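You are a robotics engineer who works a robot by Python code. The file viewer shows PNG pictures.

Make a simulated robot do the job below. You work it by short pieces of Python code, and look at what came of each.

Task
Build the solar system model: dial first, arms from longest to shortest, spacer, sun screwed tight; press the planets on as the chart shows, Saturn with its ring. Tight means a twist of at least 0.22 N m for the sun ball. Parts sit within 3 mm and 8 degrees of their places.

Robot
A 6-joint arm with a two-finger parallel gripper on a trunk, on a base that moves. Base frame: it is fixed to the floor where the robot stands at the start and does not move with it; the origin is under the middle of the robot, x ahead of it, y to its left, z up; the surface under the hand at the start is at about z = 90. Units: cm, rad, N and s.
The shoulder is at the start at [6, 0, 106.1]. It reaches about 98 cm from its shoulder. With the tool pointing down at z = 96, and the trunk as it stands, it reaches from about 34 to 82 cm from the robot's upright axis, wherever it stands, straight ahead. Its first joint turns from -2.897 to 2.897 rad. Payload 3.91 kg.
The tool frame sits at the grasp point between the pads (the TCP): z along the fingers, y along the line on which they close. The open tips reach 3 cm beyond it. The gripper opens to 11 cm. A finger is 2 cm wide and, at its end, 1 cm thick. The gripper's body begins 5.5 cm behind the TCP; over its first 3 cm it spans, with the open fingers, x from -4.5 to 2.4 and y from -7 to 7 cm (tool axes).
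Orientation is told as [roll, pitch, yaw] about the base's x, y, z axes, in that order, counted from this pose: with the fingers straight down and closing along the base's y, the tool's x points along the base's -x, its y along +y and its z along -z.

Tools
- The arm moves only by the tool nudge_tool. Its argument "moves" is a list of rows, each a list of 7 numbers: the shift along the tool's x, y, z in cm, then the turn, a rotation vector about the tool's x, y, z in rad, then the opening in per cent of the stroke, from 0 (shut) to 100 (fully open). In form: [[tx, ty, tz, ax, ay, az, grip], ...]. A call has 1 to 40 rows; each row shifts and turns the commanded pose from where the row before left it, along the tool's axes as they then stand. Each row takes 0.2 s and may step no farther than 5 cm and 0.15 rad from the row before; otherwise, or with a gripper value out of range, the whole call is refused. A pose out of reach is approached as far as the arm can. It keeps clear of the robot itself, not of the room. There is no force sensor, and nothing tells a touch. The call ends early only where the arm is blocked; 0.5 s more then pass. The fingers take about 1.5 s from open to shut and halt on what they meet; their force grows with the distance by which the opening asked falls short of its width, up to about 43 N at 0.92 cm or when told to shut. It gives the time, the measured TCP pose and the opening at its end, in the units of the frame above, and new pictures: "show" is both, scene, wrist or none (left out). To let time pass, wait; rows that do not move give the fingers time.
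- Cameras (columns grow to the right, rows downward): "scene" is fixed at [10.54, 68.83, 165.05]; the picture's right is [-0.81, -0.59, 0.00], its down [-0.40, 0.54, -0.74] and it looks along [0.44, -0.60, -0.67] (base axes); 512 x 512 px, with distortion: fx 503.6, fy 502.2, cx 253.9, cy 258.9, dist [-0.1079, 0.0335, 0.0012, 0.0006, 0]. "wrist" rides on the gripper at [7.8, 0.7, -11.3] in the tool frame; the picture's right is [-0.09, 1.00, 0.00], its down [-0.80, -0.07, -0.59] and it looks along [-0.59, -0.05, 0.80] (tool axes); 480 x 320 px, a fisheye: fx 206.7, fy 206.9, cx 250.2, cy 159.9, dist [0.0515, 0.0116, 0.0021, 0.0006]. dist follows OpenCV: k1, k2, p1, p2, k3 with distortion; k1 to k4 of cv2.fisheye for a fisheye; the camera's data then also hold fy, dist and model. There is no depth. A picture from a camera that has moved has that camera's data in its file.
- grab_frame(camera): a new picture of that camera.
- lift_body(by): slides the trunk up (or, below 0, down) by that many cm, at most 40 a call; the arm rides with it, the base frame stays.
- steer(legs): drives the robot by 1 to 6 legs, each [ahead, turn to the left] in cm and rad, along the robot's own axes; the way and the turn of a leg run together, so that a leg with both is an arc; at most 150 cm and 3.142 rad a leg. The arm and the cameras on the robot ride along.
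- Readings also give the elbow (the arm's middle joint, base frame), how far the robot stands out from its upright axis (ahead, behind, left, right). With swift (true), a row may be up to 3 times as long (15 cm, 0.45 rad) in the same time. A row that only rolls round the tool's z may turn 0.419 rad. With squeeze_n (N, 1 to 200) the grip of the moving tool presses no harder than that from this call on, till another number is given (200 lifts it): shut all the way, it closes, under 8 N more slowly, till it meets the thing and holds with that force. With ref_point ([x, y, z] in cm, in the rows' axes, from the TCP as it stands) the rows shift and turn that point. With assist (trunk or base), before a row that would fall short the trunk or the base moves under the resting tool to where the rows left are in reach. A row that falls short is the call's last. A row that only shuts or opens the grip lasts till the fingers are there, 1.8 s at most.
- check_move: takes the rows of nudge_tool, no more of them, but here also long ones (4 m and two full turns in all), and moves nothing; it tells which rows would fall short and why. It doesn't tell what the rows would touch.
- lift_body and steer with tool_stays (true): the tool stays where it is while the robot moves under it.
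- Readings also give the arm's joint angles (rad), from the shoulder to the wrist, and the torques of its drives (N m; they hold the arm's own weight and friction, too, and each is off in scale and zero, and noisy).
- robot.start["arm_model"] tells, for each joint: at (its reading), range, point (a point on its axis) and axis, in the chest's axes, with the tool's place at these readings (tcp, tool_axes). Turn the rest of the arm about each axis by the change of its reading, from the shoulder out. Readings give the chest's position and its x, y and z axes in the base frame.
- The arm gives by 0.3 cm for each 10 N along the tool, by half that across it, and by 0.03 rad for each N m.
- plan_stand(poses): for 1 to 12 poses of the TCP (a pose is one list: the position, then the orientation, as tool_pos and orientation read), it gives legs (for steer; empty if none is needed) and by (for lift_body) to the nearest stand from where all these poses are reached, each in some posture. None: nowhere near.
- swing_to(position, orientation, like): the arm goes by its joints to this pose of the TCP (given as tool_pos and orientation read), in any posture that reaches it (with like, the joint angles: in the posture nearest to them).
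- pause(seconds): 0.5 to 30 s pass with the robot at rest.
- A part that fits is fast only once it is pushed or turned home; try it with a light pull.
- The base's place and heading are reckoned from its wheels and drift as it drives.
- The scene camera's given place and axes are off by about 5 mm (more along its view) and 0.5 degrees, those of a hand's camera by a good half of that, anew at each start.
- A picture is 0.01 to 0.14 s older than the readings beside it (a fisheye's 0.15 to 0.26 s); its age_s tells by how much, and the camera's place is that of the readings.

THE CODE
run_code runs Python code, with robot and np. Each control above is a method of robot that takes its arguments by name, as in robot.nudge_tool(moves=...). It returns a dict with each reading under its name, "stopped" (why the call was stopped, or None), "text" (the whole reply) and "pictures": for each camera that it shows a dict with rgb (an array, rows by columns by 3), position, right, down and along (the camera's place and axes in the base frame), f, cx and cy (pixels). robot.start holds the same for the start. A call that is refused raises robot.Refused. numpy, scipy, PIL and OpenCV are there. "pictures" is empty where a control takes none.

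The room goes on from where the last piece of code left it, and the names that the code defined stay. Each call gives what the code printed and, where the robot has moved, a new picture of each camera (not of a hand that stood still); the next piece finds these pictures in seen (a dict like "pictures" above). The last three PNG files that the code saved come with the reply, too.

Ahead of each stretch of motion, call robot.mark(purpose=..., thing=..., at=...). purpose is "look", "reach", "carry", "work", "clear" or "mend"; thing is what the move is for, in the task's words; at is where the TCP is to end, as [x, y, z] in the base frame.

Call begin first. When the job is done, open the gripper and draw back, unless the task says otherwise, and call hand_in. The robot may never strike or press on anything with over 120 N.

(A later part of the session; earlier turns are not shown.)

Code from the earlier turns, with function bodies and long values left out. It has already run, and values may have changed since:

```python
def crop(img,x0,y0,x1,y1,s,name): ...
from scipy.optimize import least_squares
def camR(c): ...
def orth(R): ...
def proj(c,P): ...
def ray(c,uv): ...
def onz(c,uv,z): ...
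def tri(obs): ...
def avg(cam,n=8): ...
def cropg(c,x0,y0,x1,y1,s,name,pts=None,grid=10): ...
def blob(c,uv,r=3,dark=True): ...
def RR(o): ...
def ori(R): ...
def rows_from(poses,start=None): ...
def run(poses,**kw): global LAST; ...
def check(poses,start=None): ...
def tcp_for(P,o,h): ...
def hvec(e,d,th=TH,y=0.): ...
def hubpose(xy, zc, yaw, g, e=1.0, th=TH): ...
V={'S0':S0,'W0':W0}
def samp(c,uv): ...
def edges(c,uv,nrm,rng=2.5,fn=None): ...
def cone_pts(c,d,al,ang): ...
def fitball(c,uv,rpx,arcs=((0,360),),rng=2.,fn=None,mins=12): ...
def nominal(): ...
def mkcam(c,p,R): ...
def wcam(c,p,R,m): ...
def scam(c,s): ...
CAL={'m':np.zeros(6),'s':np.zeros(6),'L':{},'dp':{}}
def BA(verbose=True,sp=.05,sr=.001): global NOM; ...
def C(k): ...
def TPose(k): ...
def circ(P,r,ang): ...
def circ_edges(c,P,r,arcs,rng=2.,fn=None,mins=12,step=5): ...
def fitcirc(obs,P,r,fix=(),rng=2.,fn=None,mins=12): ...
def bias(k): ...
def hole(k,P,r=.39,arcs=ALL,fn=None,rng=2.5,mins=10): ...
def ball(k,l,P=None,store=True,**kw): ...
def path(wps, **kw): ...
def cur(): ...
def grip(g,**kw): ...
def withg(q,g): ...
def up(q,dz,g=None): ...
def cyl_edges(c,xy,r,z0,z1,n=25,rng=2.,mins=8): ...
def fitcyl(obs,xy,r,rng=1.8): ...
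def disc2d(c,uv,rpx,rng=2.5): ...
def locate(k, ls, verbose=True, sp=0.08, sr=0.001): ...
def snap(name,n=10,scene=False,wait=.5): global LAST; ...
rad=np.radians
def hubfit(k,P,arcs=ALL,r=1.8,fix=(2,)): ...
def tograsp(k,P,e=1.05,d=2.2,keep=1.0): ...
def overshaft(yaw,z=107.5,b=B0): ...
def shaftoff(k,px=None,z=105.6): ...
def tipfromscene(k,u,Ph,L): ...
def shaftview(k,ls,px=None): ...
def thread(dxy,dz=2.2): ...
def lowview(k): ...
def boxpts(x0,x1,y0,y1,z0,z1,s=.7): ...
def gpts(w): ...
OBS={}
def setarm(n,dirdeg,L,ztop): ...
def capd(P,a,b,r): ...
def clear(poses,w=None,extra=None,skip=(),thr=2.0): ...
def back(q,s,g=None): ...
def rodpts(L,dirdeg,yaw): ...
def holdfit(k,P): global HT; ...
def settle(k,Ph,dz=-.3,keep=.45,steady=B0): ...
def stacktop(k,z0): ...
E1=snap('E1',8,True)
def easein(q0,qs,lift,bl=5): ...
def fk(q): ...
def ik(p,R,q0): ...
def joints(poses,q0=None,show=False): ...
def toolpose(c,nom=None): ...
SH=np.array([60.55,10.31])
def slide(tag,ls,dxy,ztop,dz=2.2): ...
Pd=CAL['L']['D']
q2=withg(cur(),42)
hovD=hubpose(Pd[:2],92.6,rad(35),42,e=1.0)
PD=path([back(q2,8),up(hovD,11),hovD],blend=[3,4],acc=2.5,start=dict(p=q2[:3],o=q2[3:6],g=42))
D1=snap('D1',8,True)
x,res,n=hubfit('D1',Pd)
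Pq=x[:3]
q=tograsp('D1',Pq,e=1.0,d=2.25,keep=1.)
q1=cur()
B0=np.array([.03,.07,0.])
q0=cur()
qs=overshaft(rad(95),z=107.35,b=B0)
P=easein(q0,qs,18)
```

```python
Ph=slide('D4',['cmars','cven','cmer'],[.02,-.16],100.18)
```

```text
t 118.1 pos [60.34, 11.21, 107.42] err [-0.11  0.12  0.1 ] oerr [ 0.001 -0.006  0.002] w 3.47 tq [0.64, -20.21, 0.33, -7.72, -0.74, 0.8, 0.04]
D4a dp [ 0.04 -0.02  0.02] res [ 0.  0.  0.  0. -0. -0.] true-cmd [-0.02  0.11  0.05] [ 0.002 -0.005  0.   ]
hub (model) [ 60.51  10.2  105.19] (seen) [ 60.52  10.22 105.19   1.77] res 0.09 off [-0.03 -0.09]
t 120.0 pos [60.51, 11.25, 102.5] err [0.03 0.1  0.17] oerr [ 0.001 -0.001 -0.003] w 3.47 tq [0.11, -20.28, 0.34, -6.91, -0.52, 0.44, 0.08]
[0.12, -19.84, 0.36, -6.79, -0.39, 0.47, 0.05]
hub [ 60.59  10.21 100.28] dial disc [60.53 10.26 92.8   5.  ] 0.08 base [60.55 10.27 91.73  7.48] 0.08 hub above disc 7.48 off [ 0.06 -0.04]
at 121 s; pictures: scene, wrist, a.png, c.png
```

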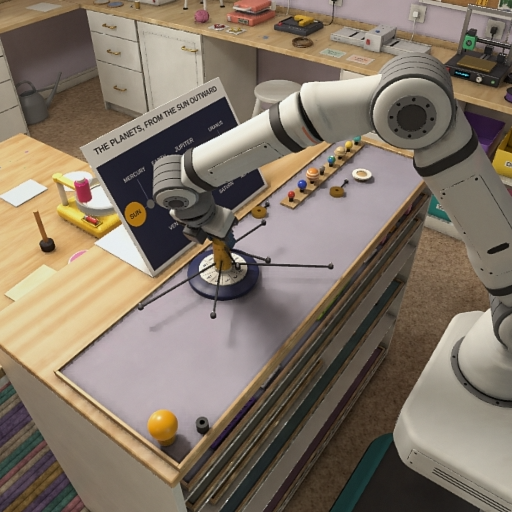

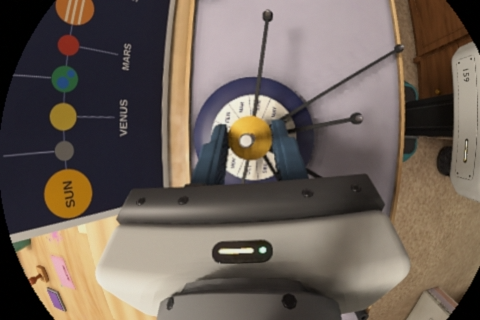

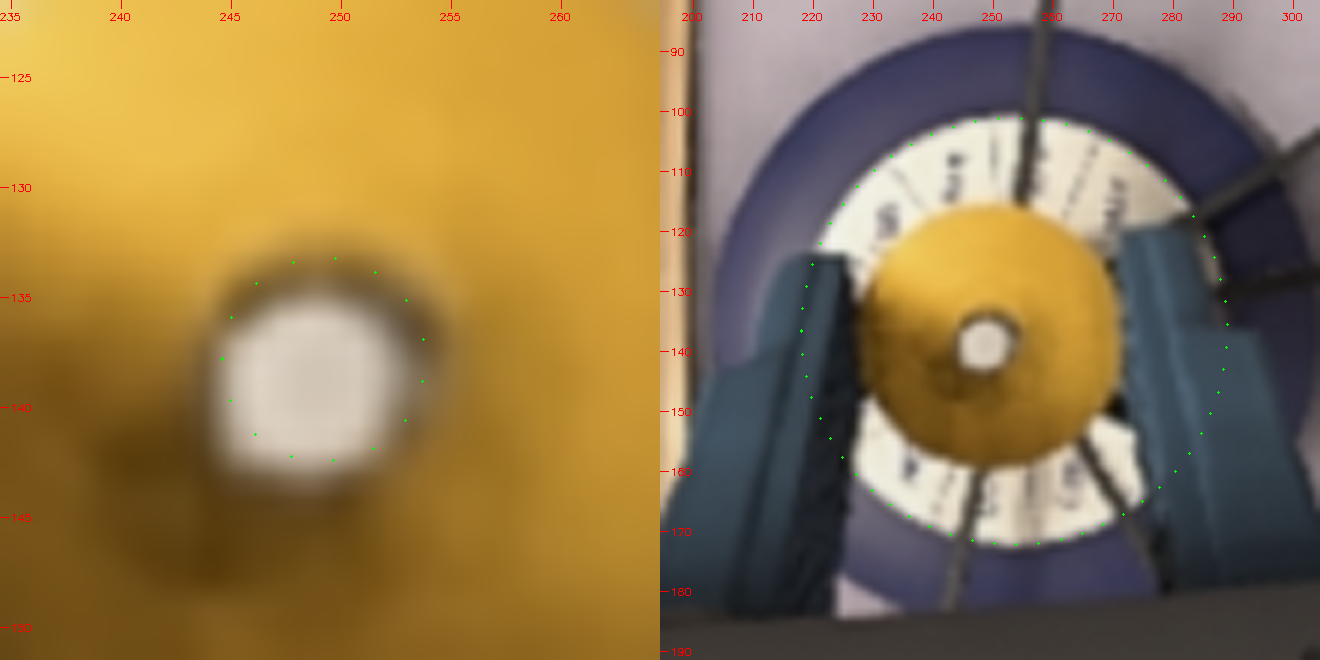

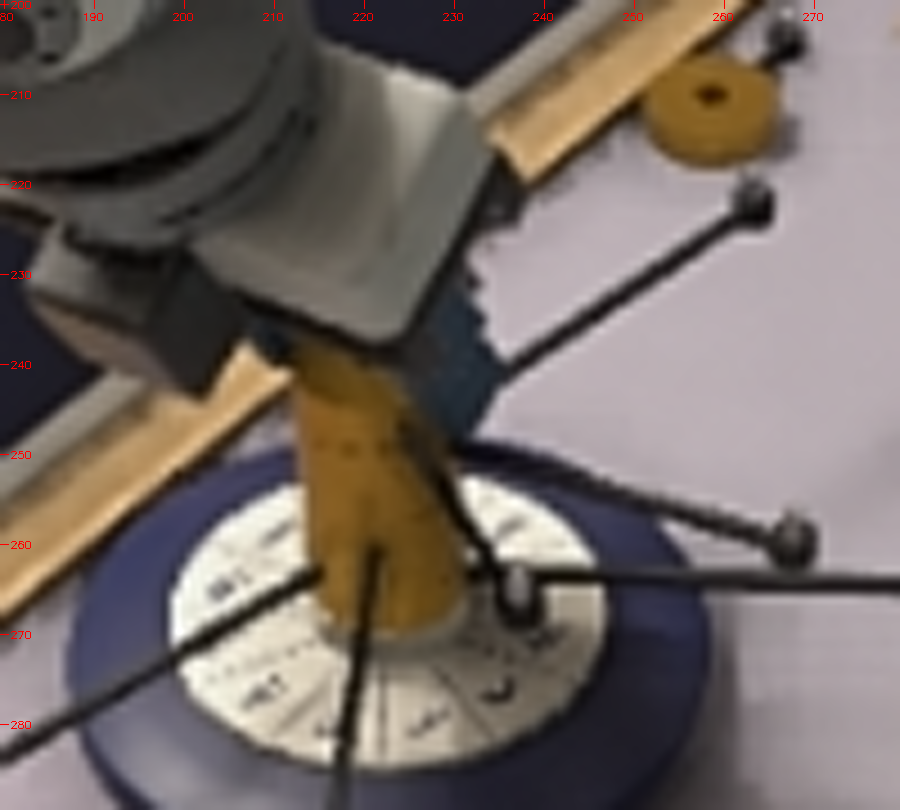

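```python
setarm('D',150.6,8,100.25); OBS['stack']=(np.r_[SH,92],np.r_[SH,98.7],1.8)
Pb=CAL['L']['B']; q2=withg(cur(),46); hovB=hubpose(Pb[:2],92.7,rad(90),46)
PB=path([up(q2,11),up(hovB,12),hovB],blend=[3,6],acc=2.5,start=dict(p=q2[:3],o=q2[3:6],g=46)); clear(np.vstack([PB,up(hovB,-1.9)]),w=5.05); Q=joints(PB)
```

```text
rows 18 {('finger', 'jup'): (1.03, 17), ('finger', 'rack'): (1.93, 17), ('finger', 'rodH'): (0.88, 0), ('finger', 'stack'): (0.84, 0), ('finger', 'rodD'): (0.82, 0), ('finger', 'table'): (0.35, 17)}
end [ 0.36  0.57  0.    1.8  -0.78  0.73 -1.34] max step [0.08 0.06 0.   0.07 0.05 0.08 0.08] min [-0.38  0.35  0.    1.48 -0.78  0.73 -1.53] max [ 0.36  0.57  0.    1.8  -0.51  1.38 -1.02] err 0.0
at 121 s; pictures: none, as the robot has not moved
```

```python
robot.mark(purpose='reach',thing='seventh arm',at=[round(float(x),1) for x in up(hovB,-1.9)[:3]])
run(np.vstack([[q2],PB]))
B1=snap('B1',8,True); locate('B1',['B','mer','earth']); x,res,n=hubfit('B1',Pb); Pq=x[:3]; print(x.round(2),res)
q=tograsp('B1',Pq,d=2.22,keep=.7); clear(path([q]),w=5.05)
cropg(B1,100,0,340,200,5,'a.png',grid=10)
```

```text
t 124.9 pos [55.62, -28.83, 95.74] err [-0.23  0.08 -0.06] oerr [-0.002 -0.002  0.002] w 5.03 tq [0.09, -20.1, 0.18, -6.82, -0.32, 0.26, -0.05]
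B1 mer [165.13  91.31] d [ 0.37 -0.48] r 0.786 57 0.16
B1 earth [163.7   38.72] d [ 1.38 -0.39] r 1.028 60 0.32
B1 dp [0.07 0.04 0.02] res [-0.1  0.1  0.5 -0.  -0.4 -0.1] true-cmd [-0.05  0.16  0.02] [-0.002 -0.001  0.003]
[ 55.85 -29.92  91.72   1.8 ] 0.07
shift [ 0.04 -0.07 -1.87]
rows 2 {('finger', 'jup'): (0.99, 1), ('finger', 'rack'): (1.89, 1), ('finger', 'table'): (0.38, 1)}
at 125 s; pictures: scene, wrist, a.png
```

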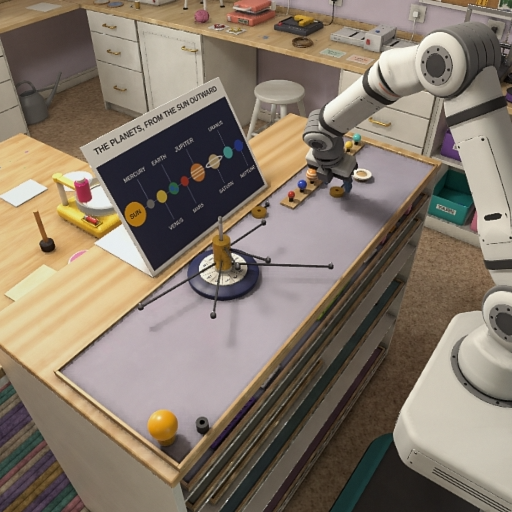

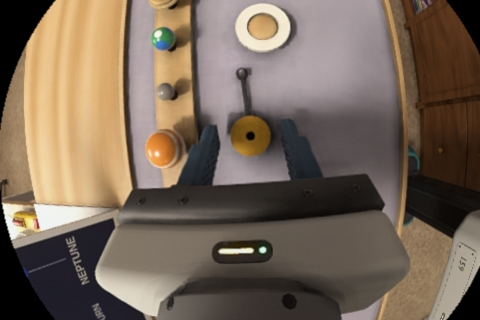

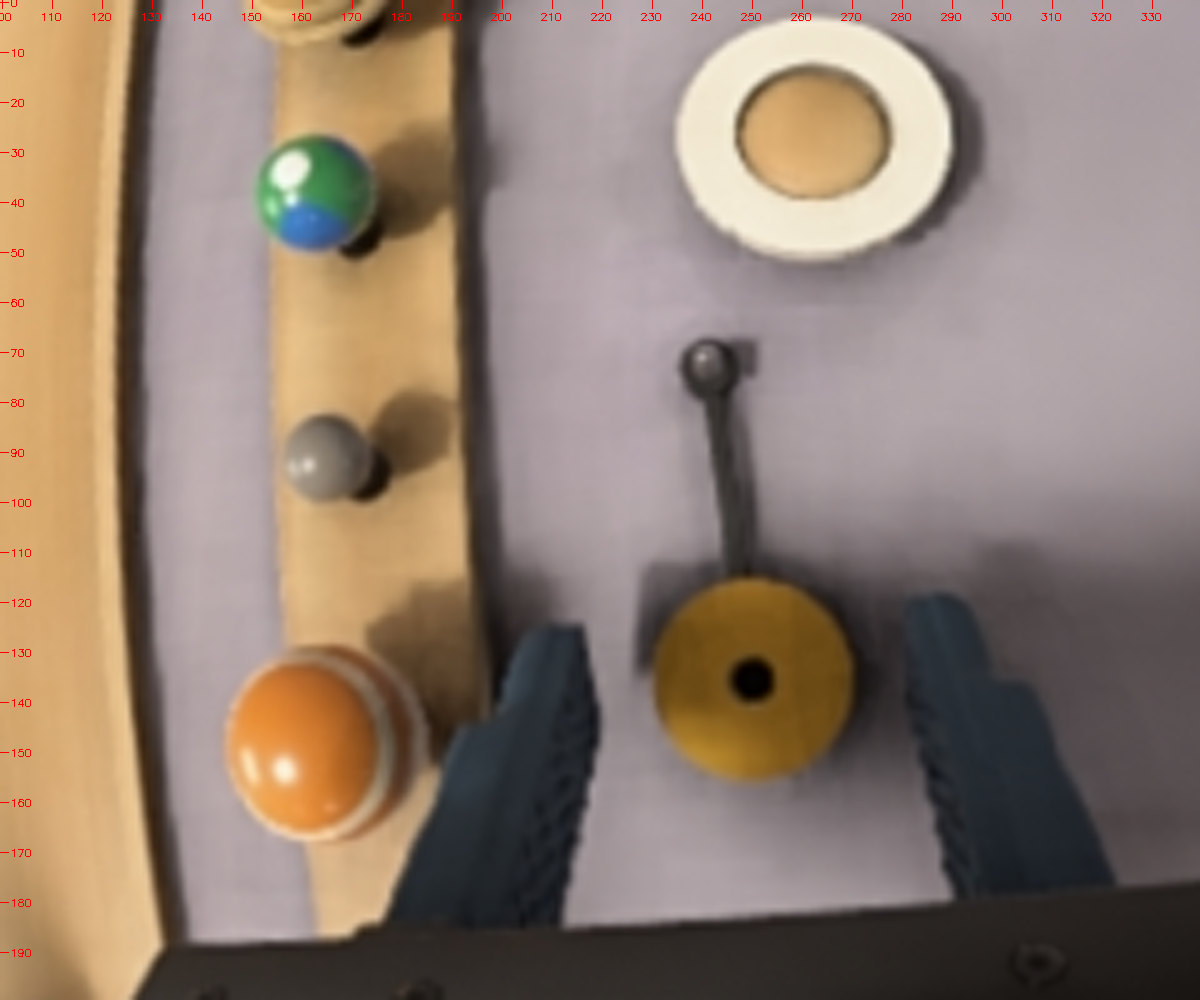

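```python
B1['lm'].pop('earth')
run(np.vstack([path([q],v=1.2),[q],[withg(q,0)]]),squeeze_n=35)
B2=snap('B2',8); locate('B2',['mer']); holdfit('B2',Pq)
B0=np.array([.03,.11,0.])
q0=cur(); qs=overshaft(rad(58),z=107.35,b=B0); P=easein(q0,qs,17,7); clear(P,w=3.4,extra=rodpts(5.9,-86.7,rad(90))); Q=joints(P)
```

```text
t 127.3 pos [55.87, -28.96, 93.82] err [-0.01  0.03 -0.1 ] oerr [ 0.    -0.002  0.002] w 3.5 tq [0.21, -20.04, 0.49, -6.73, -0.34, 0.29, -0.01]
B2 mer [156.2   87.87] d [0.05 0.08] r 0.769 57 0.17
B2 dp [ 0.   -0.01  0.  ] res [-0. -0.] true-cmd [ 0.    0.12 -0.03] [ 0.    -0.002  0.004]
hub [ 55.88 -29.9   91.72   1.79] 0.08 hole [ 55.87 -29.9   91.72   0.37] 0.16 HT [-0.19  0.01  2.4 ] e,d 1.04 2.17
rows 18 {('finger', 'shaft'): (1.52, 17), ('finger', 'jup'): (1.82, 0), ('finger', 'table'): (0.7, 0), ('held', 'shaft'): (1.4, 17), ('held', 'ring0'): (1.91, 0), ('held', 'ring1'): (1.44, 0), ('held', 'ring2'): (1.44, 0), ('held', 'table'): (0.45, 0)}
end [-0.32  0.66  0.    1.24 -0.33  1.66 -0.66] max step [0.08 0.06 0.   0.09 0.06 0.1  0.11] min [-0.32  0.38  0.    1.21 -0.81  0.7  -1.55] max [ 0.36  0.66  0.    1.81 -0.33  1.7  -0.66] err 0.0
at 128 s; pictures: scene, wrist
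```

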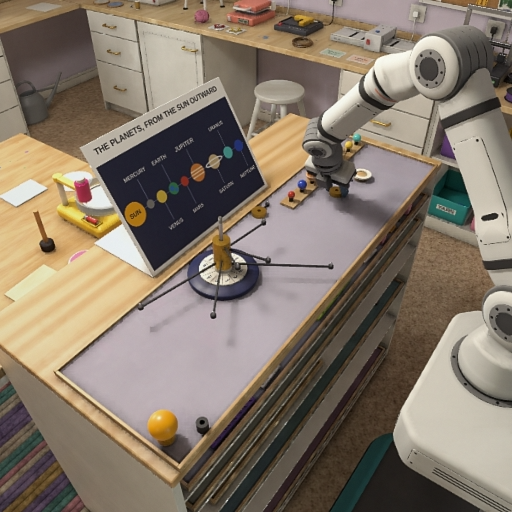

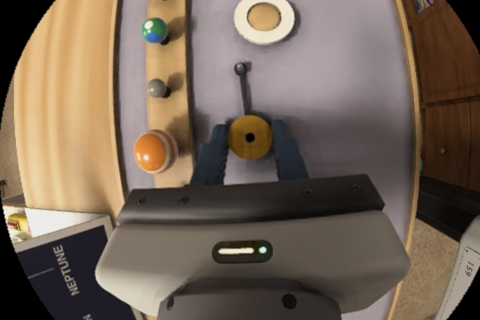

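```python
robot.mark(purpose='carry',thing='seventh arm',at=[61.1,11.1,103.5])
run(P)
B3=snap('B3',10,True); Ph=shaftview('B3',['cmars','cura','C','mars'])
```

```text
t 131.7 pos [60.96, 11.18, 109.63] err [-0.12  0.1   0.11] oerr [-0.001 -0.004 -0.003] w 3.53 tq [-0.25, -23.12, 0.3, -7.98, -0.51, 0.62, 0.05]
B3 mars [141.47  12.8 ] d [ 0.02 -0.31] r 0.878 59 0.06
B3 dp [ 0.03  0.01 -0.07] res [ 0.1  0.   0.  -0.1 -0.1  0.1 -0.1 -0. ] true-cmd [-0.08  0.21  0.  ] [ 0.    -0.003 -0.001]
hub (model) [ 60.44  10.42 107.35] (seen) [ 60.45  10.41 107.35   1.78] res 0.13 off [-0.1  0.1]
at 132 s; pictures: scene, wrist, a.png
```

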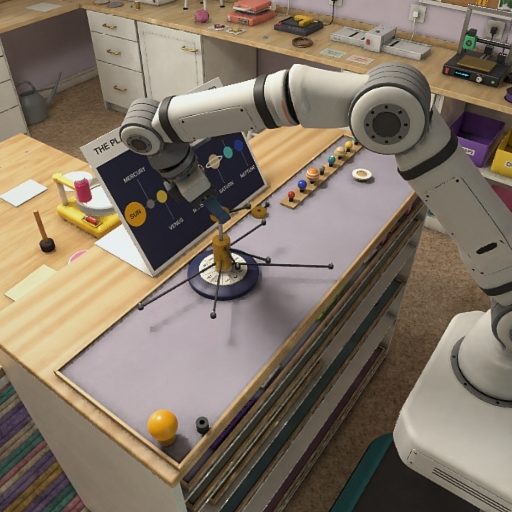

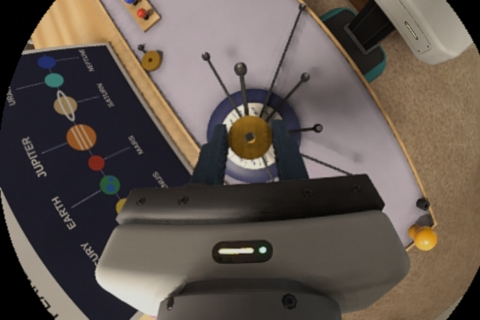

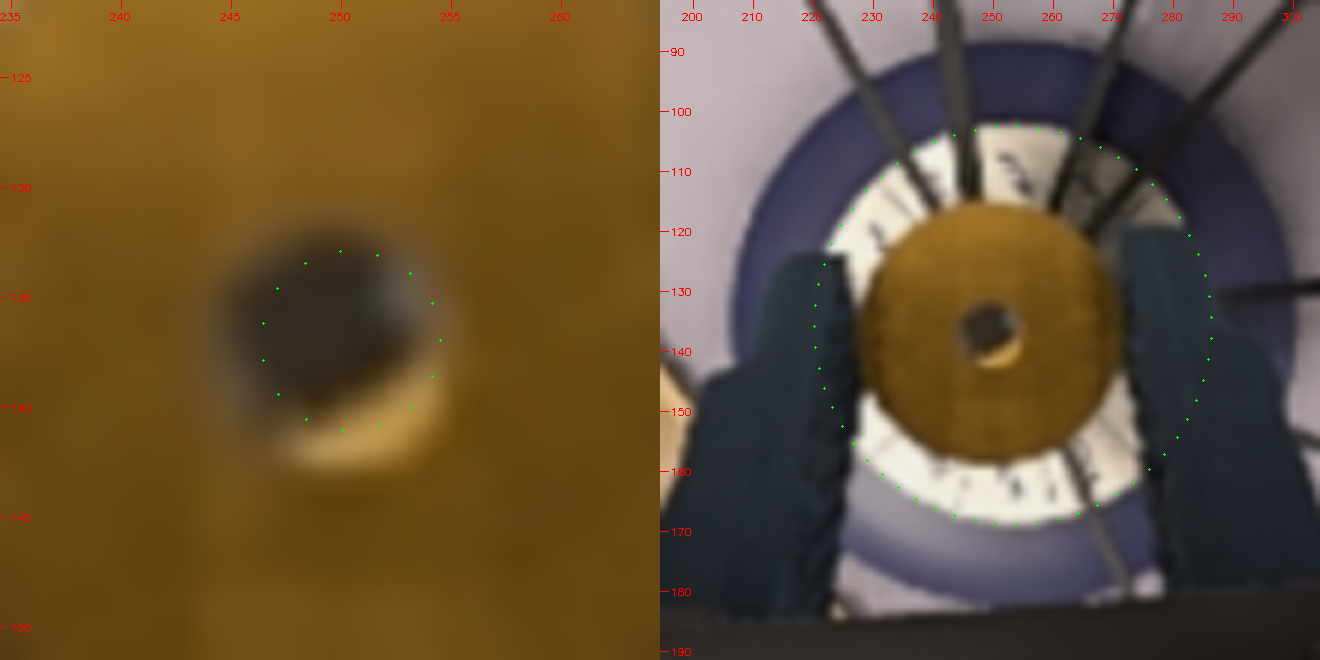

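```python
Ph=slide('B4',['cmars','cura','C'],[.09,-.04],101.3)
setarm('B',-118.7,5.9,101.35); OBS['stack']=(np.r_[SH,92],np.r_[SH,99.8],1.8)
Pc_=CAL['L']['C']
cropg(E1,100,80,160,160,12,'b.png')
for k,u in (('E1',(108.5,110)),('W2',(58,150)),('W1',(99.5,140))): print('far rim',k,onz(C(k),u,91.37).round(2))
```

```text
t 133.8 pos [61.21, 11.05, 107.48] err [0.04 0.01 0.16] oerr [ 0.    -0.002 -0.003] w 3.53 tq [-0.46, -22.06, 0.29, -8.91, -0.66, 0.14, 0.06]
B4a dp [-0.02  0.01 -0.09] res [ 0.  0.  0. -0. -0.  0.] true-cmd [ 0.01  0.15 -0.  ] [ 0.001 -0.001 -0.002]
hub (model) [ 60.61  10.31 105.15] (seen) [ 60.62  10.31 105.15   1.77] res 0.09 off [0.07 0.  ]
t 135.6 pos [61.08, 11.07, 103.43] err [-0.04  0.04 -0.05] oerr [-0.001 -0.004 -0.003] w 3.53 tq [0.21, -22.84, 0.26, -8.24, -0.56, 0.46, -0.01]
[0.14, -23.31, 0.4, -7.77, -0.57, 0.62, 0.02]
hub [ 60.57  10.28 101.35] dial disc [60.51 10.28 92.8   5.  ] 0.08 base [60.53 10.25 91.58  7.48] 0.06 hub above disc 8.54 off [ 0.07 -0.  ]
far rim E1 [[ 68.72 -14.36  91.37]]
far rim W2 [[ 68.81 -14.05  91.37]]
far rim W1 [[ 68.6  -14.98  91.37]]
at 136 s; pictures: scene, wrist, a.png, c.png, b.png
```

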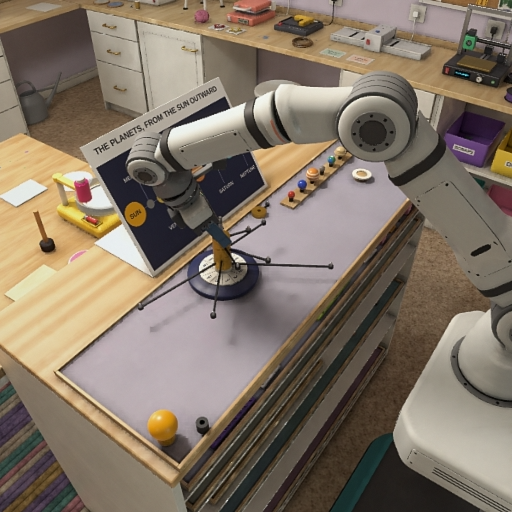

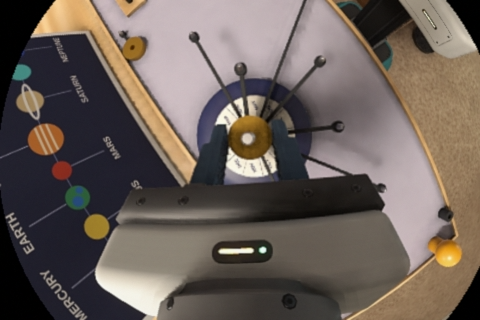

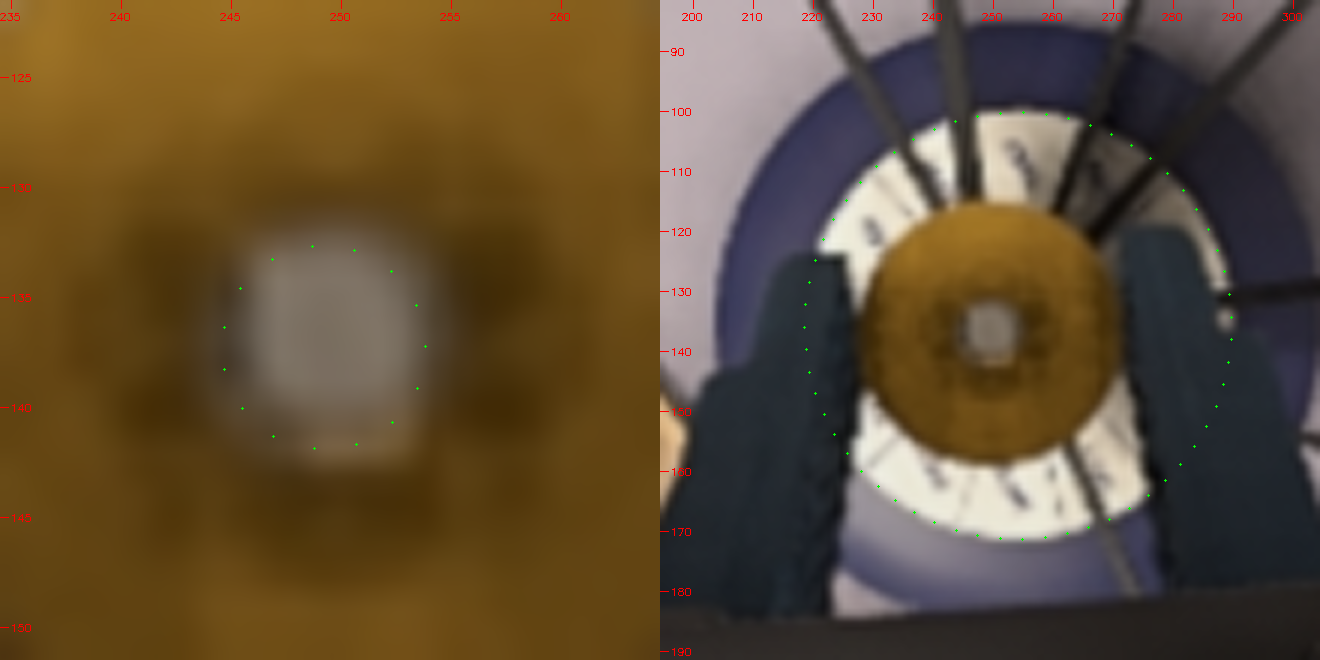

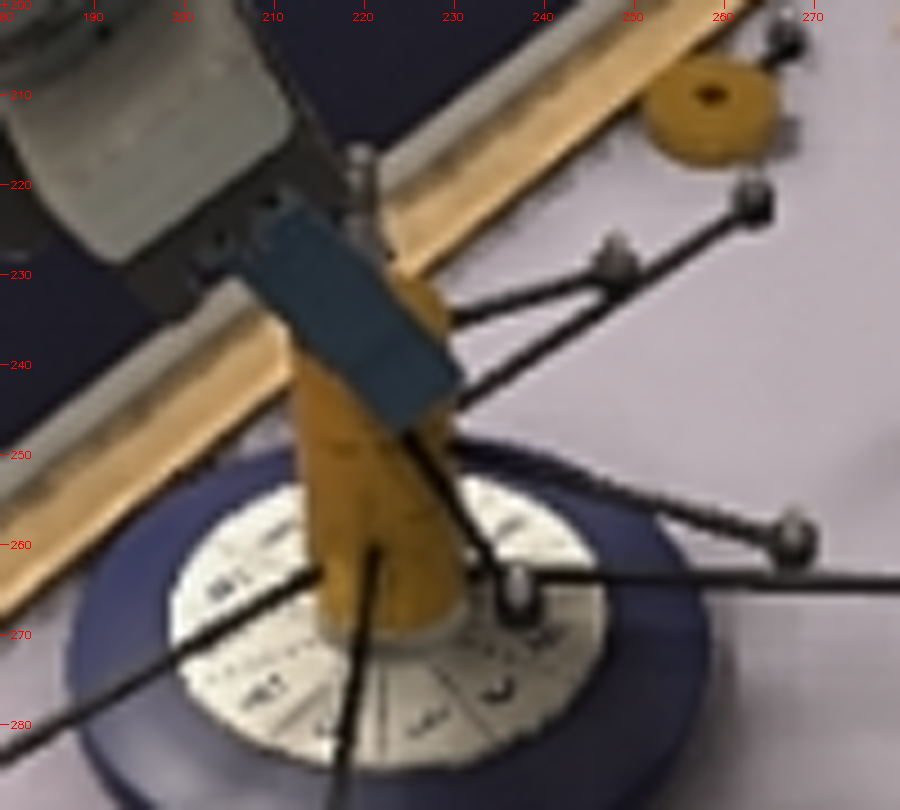

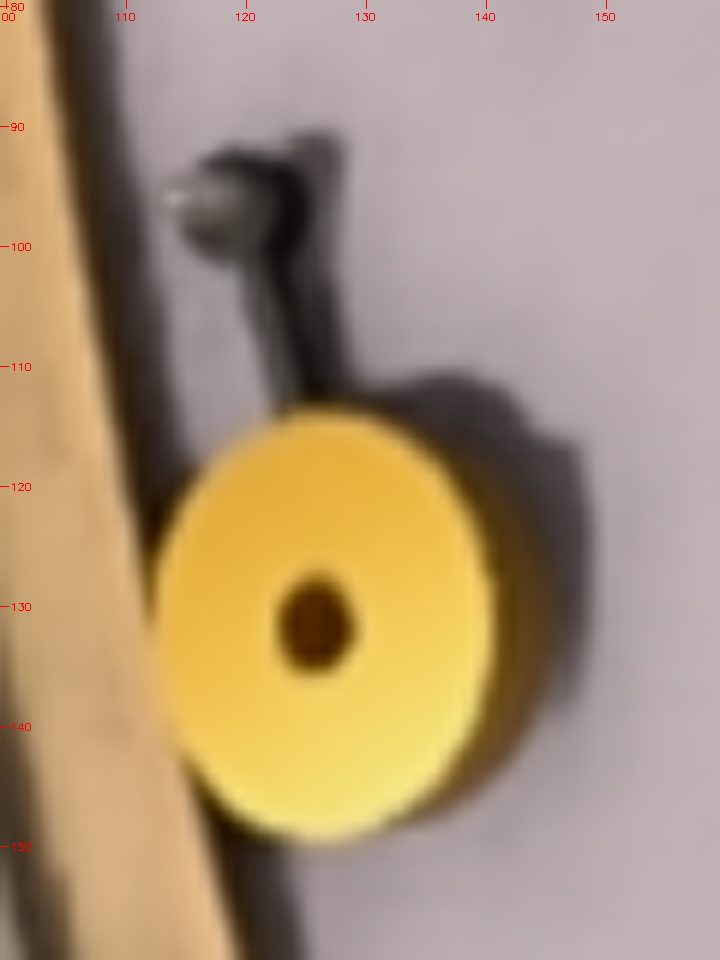

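```python
E_=[]
for k,ys in (('E1',np.linspace(-20,-14,13)),('W2',np.linspace(-19,-14.5,10)),('W1',np.linspace(-20,-14.5,12)),('W9',np.linspace(-8,4,20)),('D3',np.linspace(-8,4,20)),('W4',np.linspace(-8,4,20)),('B1',np.linspace(-34,-28,12)),('F5',np.linspace(-2,8,12))):
    c=C(k); A=np.c_[0*ys+68.8,ys,0*ys+91.37]; p=proj(c,A); n=proj(c,A-[.1,0,0])-p; n/=np.linalg.norm(n,axis=1)[:,None]
    e,s=edges(c,p,n,3,fn=lambda I:I[...,0]); ok=np.isfinite(e[:,0])&(s>15); E_.append((k,c,e[ok])); print(k,ok.sum(),np.median(onz(c,e[ok],91.37)[:,0]).round(2),c['position'].round(1))
o=least_squares(lambda x:np.concatenate([onz(c,e,x[1])[:,0]-x[0] for k,c,e in E_]),[68.8,91.4],loss='cauchy',f_scale=.05); print(o.x)
XR,ZR=o.x
dC=np.array([np.cos(rad(-85)),np.sin(rad(-85)),0]); print('C tip',onz(C('E1'),(120,96.7),91.2).round(2),Pc_)
for yaw in(145,150,155,160):
  for e_ in(1.0,1.2):
    for off in(0,.3):
        out=[]
        for w in(4.5,3.4):
            qh=hubpose(Pc_[:2],90.85,rad(yaw),0,e=e_); qh[:3]+=RR(qh[3:6])[:,1]*off
            f=boxpts(-1,1,w/2,w/2+1,.3,3,.1); f=np.vstack([f,f*[1,-1,1]]); P=qh[:3]+f@RR(qh[3:6]).T
            dr=np.hypot(np.clip(XR-P[:,0],0,None),np.clip(P[:,2]-ZR,0,None)).min(); tip=Pc_+3.95*dC
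            out+=[round(dr,2),capd(P,Pc_+1.8*dC-[0,0,.68],tip-[0,0,.68],.22).min().round(2),capd(P,tip-[0,0,.8],tip+[0,0,0],.45).min().round(2)]
        print(yaw,e_,off,'rim,rod,pin open/shut',[float(x) for x in out])
```

```text
E1 13 68.8 [ 53.9  -7.4 110.2]
W2 10 68.72 [ 45.  -13.2 109. ]
W1 12 68.77 [ 45.6 -13.3 116. ]
W9 20 68.85 [ 59.8  10.2 121.9]
D3 20 68.85 [ 59.8  10.3 123.9]
W4 20 68.81 [ 50.8   9.4 126. ]
B1 12 68.83 [ 55.  -29.9 110.2]
F5 12 68.77 [ 59.8  10.3 112.5]
[68.87564383 91.26006111]
C tip [[ 66.99 -15.28  91.2 ]] [ 66.81233784 -11.32756155  91.70775951]
145 1.0 0 rim,rod,pin open/shut [0.0, 0.68, 0.73, 0.13, 0.46, 0.78]
145 1.0 0.3 rim,rod,pin open/shut [0.07, 0.79, 0.73, 0.24, 0.58, 0.73]
145 1.2 0 rim,rod,pin open/shut [0.06, 0.77, 0.93, 0.23, 0.56, 0.97]
145 1.2 0.3 rim,rod,pin open/shut [0.15, 0.89, 0.93, 0.33, 0.67, 0.93]
150 1.0 0 rim,rod,pin open/shut [0.08, 0.55, 0.46, 0.23, 0.37, 0.61]
150 1.0 0.3 rim,rod,pin open/shut [0.17, 0.65, 0.46, 0.31, 0.47, 0.49]
150 1.2 0 rim,rod,pin open/shut [0.18, 0.65, 0.66, 0.33, 0.46, 0.78]
150 1.2 0.3 rim,rod,pin open/shut [0.26, 0.74, 0.66, 0.41, 0.56, 0.68]
155 1.0 0 rim,rod,pin open/shut [0.2, 0.43, 0.2, 0.33, 0.28, 0.5]
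155 1.0 0.3 rim,rod,pin open/shut [0.27, 0.52, 0.18, 0.4, 0.36, 0.3]
155 1.2 0 rim,rod,pin open/shut [0.3, 0.53, 0.39, 0.43, 0.38, 0.64]
155 1.2 0.3 rim,rod,pin open/shut [0.37, 0.61, 0.37, 0.49, 0.46, 0.47]
160 1.0 0 rim,rod,pin open/shut [0.33, 0.32, 0.02, 0.43, 0.2, 0.49]
160 1.0 0.3 rim,rod,pin open/shut [0.38, 0.39, -0.11, 0.48, 0.26, 0.22]
160 1.2 0 rim,rod,pin open/shut [0.43, 0.42, 0.17, 0.53, 0.29, 0.57]
160 1.2 0.3 rim,rod,pin open/shut [0.48, 0.48, 0.07, 0.58, 0.36, 0.33]
at 136 s; pictures: none, as the robot has not moved
```

```python
q1=up(cur(),-.04); q2=withg(q1,41); qh=hubpose(Pc_[:2],90.85,rad(156),41,e=1.15); qh[:3]+=RR(qh[3:6])[:,1]*.15; hovC=up(qh,1.7)
via=up(qh,13); via[:2]+=[-2,1]
PC=path([up(q2,10),via,up(qh,5),hovC],blend=[3,4,2],acc=2.5,start=dict(p=q2[:3],o=q2[3:6],g=41)); clear(np.vstack([PC,qh]),w=4.5,thr=3); Q=joints(PC)
```

```text
rows 20 {('finger', 'shaft'): (1.75, 2), ('finger', 'rodH'): (2.53, 0), ('finger', 'stack'): (0.5, 0), ('finger', 'rodD'): (0.84, 0), ('finger', 'rodB'): (2.2, 0), ('finger', 'table'): (0.4, 19), ('body', 'rodE'): (2.29, 19), ('body', 'pinE'): (1.64, 19)}
end [ 0.13  0.53  0.    1.89 -0.58  0.26 -2.33] max step [0.06 0.07 0.   0.08 0.1  0.11 0.25] min [-0.32  0.32  0.    1.22 -0.61  0.26 -2.53] max [ 0.13  0.7   0.    1.89 -0.32  1.68 -0.61] err 0.0
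at 136 s; pictures: none, as the robot has not moved
```

```python
robot.mark(purpose='reach',thing='shortest arm',at=[round(float(x),1) for x in qh[:3]])
run(np.vstack([[q1],[q2],PC]))
C1=snap('C1',8,True); locate('C1',['C','mars']); x,res,n=hubfit('C1',Pc_); Pq=x[:3]; print(x.round(2),res)
p,R=TPose('C1'); h=R.T@(Pq-p); print('hub in tool',h.round(2),'e',(h@hvec(1,0)).round(2))
cropg(C1,150,40,350,200,6,'a.png',grid=10)
```

```text
t 140.9 pos [65.81, -10.86, 95.82] err [0.11 0.14 0.17] oerr [0.002 0.    0.004] w 4.51 tq [0.0, -18.56, 0.39, -7.22, -0.04, -0.42, -0.01]
C1 mars [355.45 132.62] d [-0.15  0.11] r 0.861 57 0.21
C1 dp [-0.01 -0.05 -0.06] res [ 0. -0. -0.  0.] true-cmd [0.13 0.13 0.11] [ 0.001 -0.002  0.003]
[ 66.81 -11.33  91.71   1.81] 0.11
hub in tool [-1.08  0.03  4.05] e 1.09
at 141 s; pictures: scene, wrist, a.png
```

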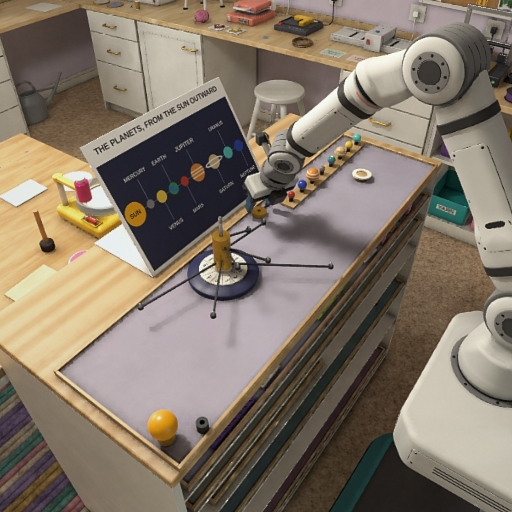

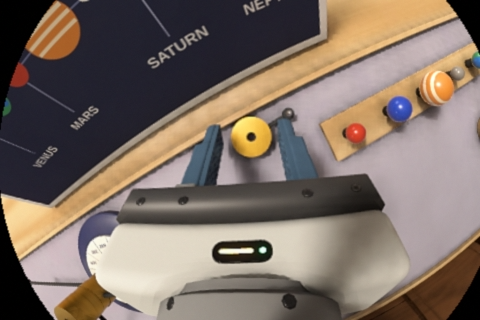

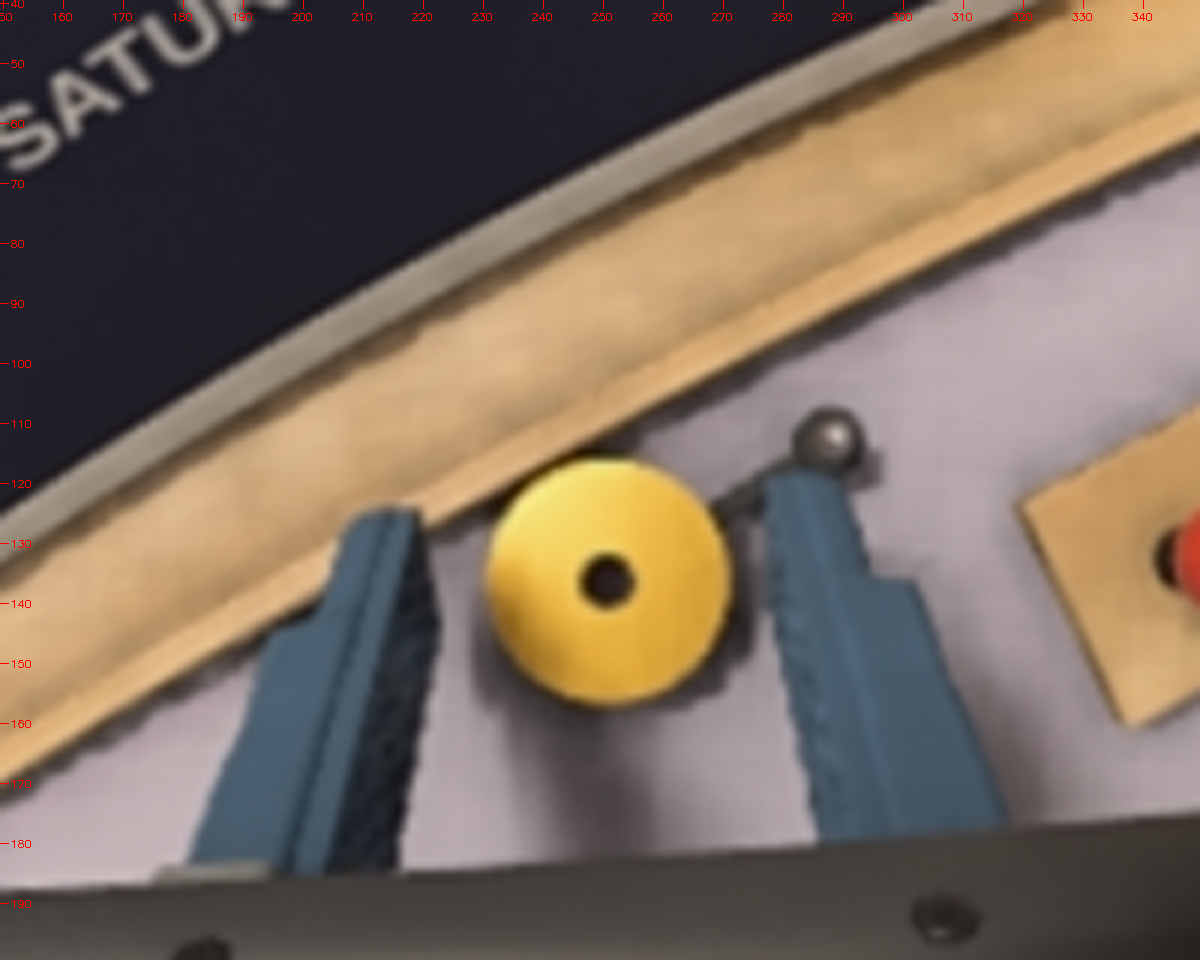

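```python
q=tograsp('C1',Pq,e=1.17,d=2.25,keep=.7); q[:3]+=RR(q[3:6])[:,1]*.12
q1=cur(); q1[:2]=q[:2]; q1[2]-=.5
run(np.vstack([[q1],[(q1+q)/2],[up(q,.15)],[q],[withg(q,0)]]),squeeze_n=35)
C2=snap('C2',8); locate('C2',['mars']); holdfit('C2',Pq)
q0=cur(); qs=overshaft(rad(66),z=107.35,b=np.array([0,.13,0.]))
l=up(q0,16); l[:2]+=[-2,0]; P=path([l,up(qs,2.6),up(qs,1.)],blend=[4,2.5],acc=1.8); P=np.vstack([P,[up(qs,.55)],[up(qs,.2)],[qs]])
clear(P,w=3.4,extra=rodpts(4,-85,rad(156))); Q=joints(P); cropg(C2,150,40,350,200,6,'a.png',grid=10)
```

```text
shift [-0.05  0.05 -1.77]
t 143.4 pos [65.63, -10.95, 93.94] err [0.03 0.11 0.06] oerr [ 0.001 -0.002 -0.003] w 3.26 tq [-0.27, -18.83, 0.4, -6.4, -0.15, -0.02, 0.07]
C2 mars [364.06 129.75] d [ 0.05 -0.02] r 0.84 57 0.21
C2 dp [ 0.  0. -0.] res [-0.  0.] true-cmd [0.01 0.13 0.01] [-0.    -0.003 -0.003]
hub [ 66.82 -11.47  91.71   1.81] 0.1 hole [ 66.81 -11.47  91.71   0.41] 0.1 HT [ 0.06 -0.    2.55] e,d 1.32 2.18
rows 20 {('finger', 'shaft'): (1.58, 19), ('finger', 'table'): (0.6, 0), ('body', 'pinE'): (1.66, 0), ('held', 'shaft'): (1.37, 19), ('held', 'table'): (0.35, 0)}
end [-0.34  0.63  0.    1.28 -0.37  1.6  -0.76] max step [0.06 0.07 0.   0.07 0.13 0.11 0.25] min [-0.34  0.29  0.    1.25 -0.67  0.23 -2.61] max [ 0.14  0.63  0.    1.9  -0.32  1.64 -0.76] err 0.0
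at 144 s; pictures: scene, wrist, a.png
```

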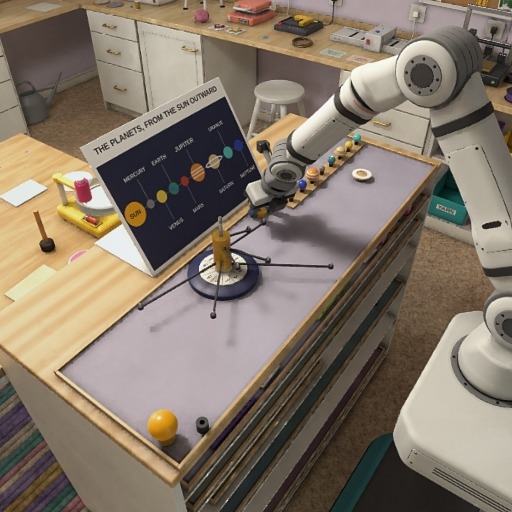

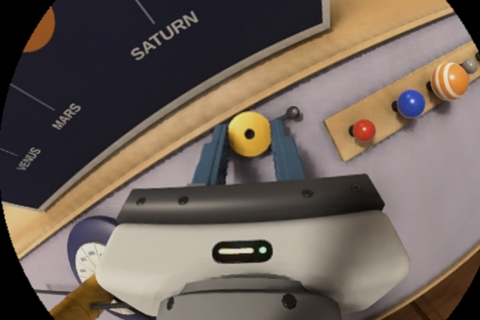

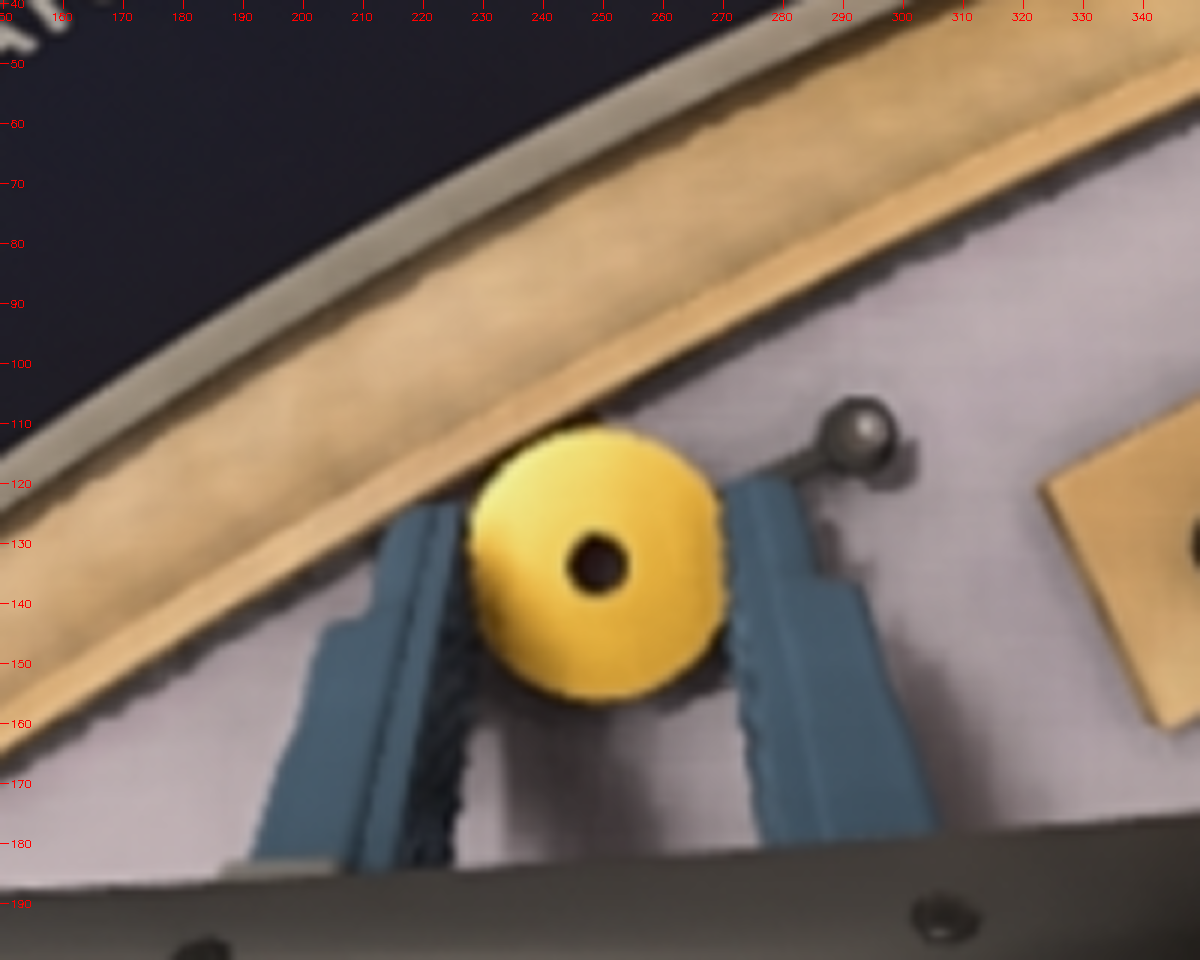

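```python
robot.mark(purpose='carry',thing='shortest arm',at=[61.1,11.4,104.6])
run(P)
C3=snap('C3',10,True); Ph=shaftview('C3',['cmars','cura','cven']); tipfromscene('SC3',(238,218),Ph,4.); cropg(V['SC3'],195,190,260,250,14,'c.png'); cropg(C3,200,70,320,180,8,'b.png')
```

```text
t 148.2 pos [61.05, 11.67, 109.39] err [-0.03  0.28 -0.14] oerr [ 0.005 -0.001 -0.001] w 3.26 tq [0.48, -22.19, 0.4, -8.0, -0.6, 0.57, -0.03]
C3 dp [0.01 0.03 0.07] res [-0. -0.  0. -0.  0.  0.] true-cmd [-0.04  0.18 -0.05] [0.004 0.    0.001]
hub (model) [ 60.51  10.36 107.3 ] (seen) [ 60.5   10.35 107.3    1.78] res 0.13 off [-0.05  0.04]
tip [ 56.54   9.77 107.11] dz -0.19 dir -171.6
tip [ 58.99   6.65 104.05] dz -3.25 dir -112.1
at 149 s; pictures: scene, wrist, a.png, c.png, b.png
```

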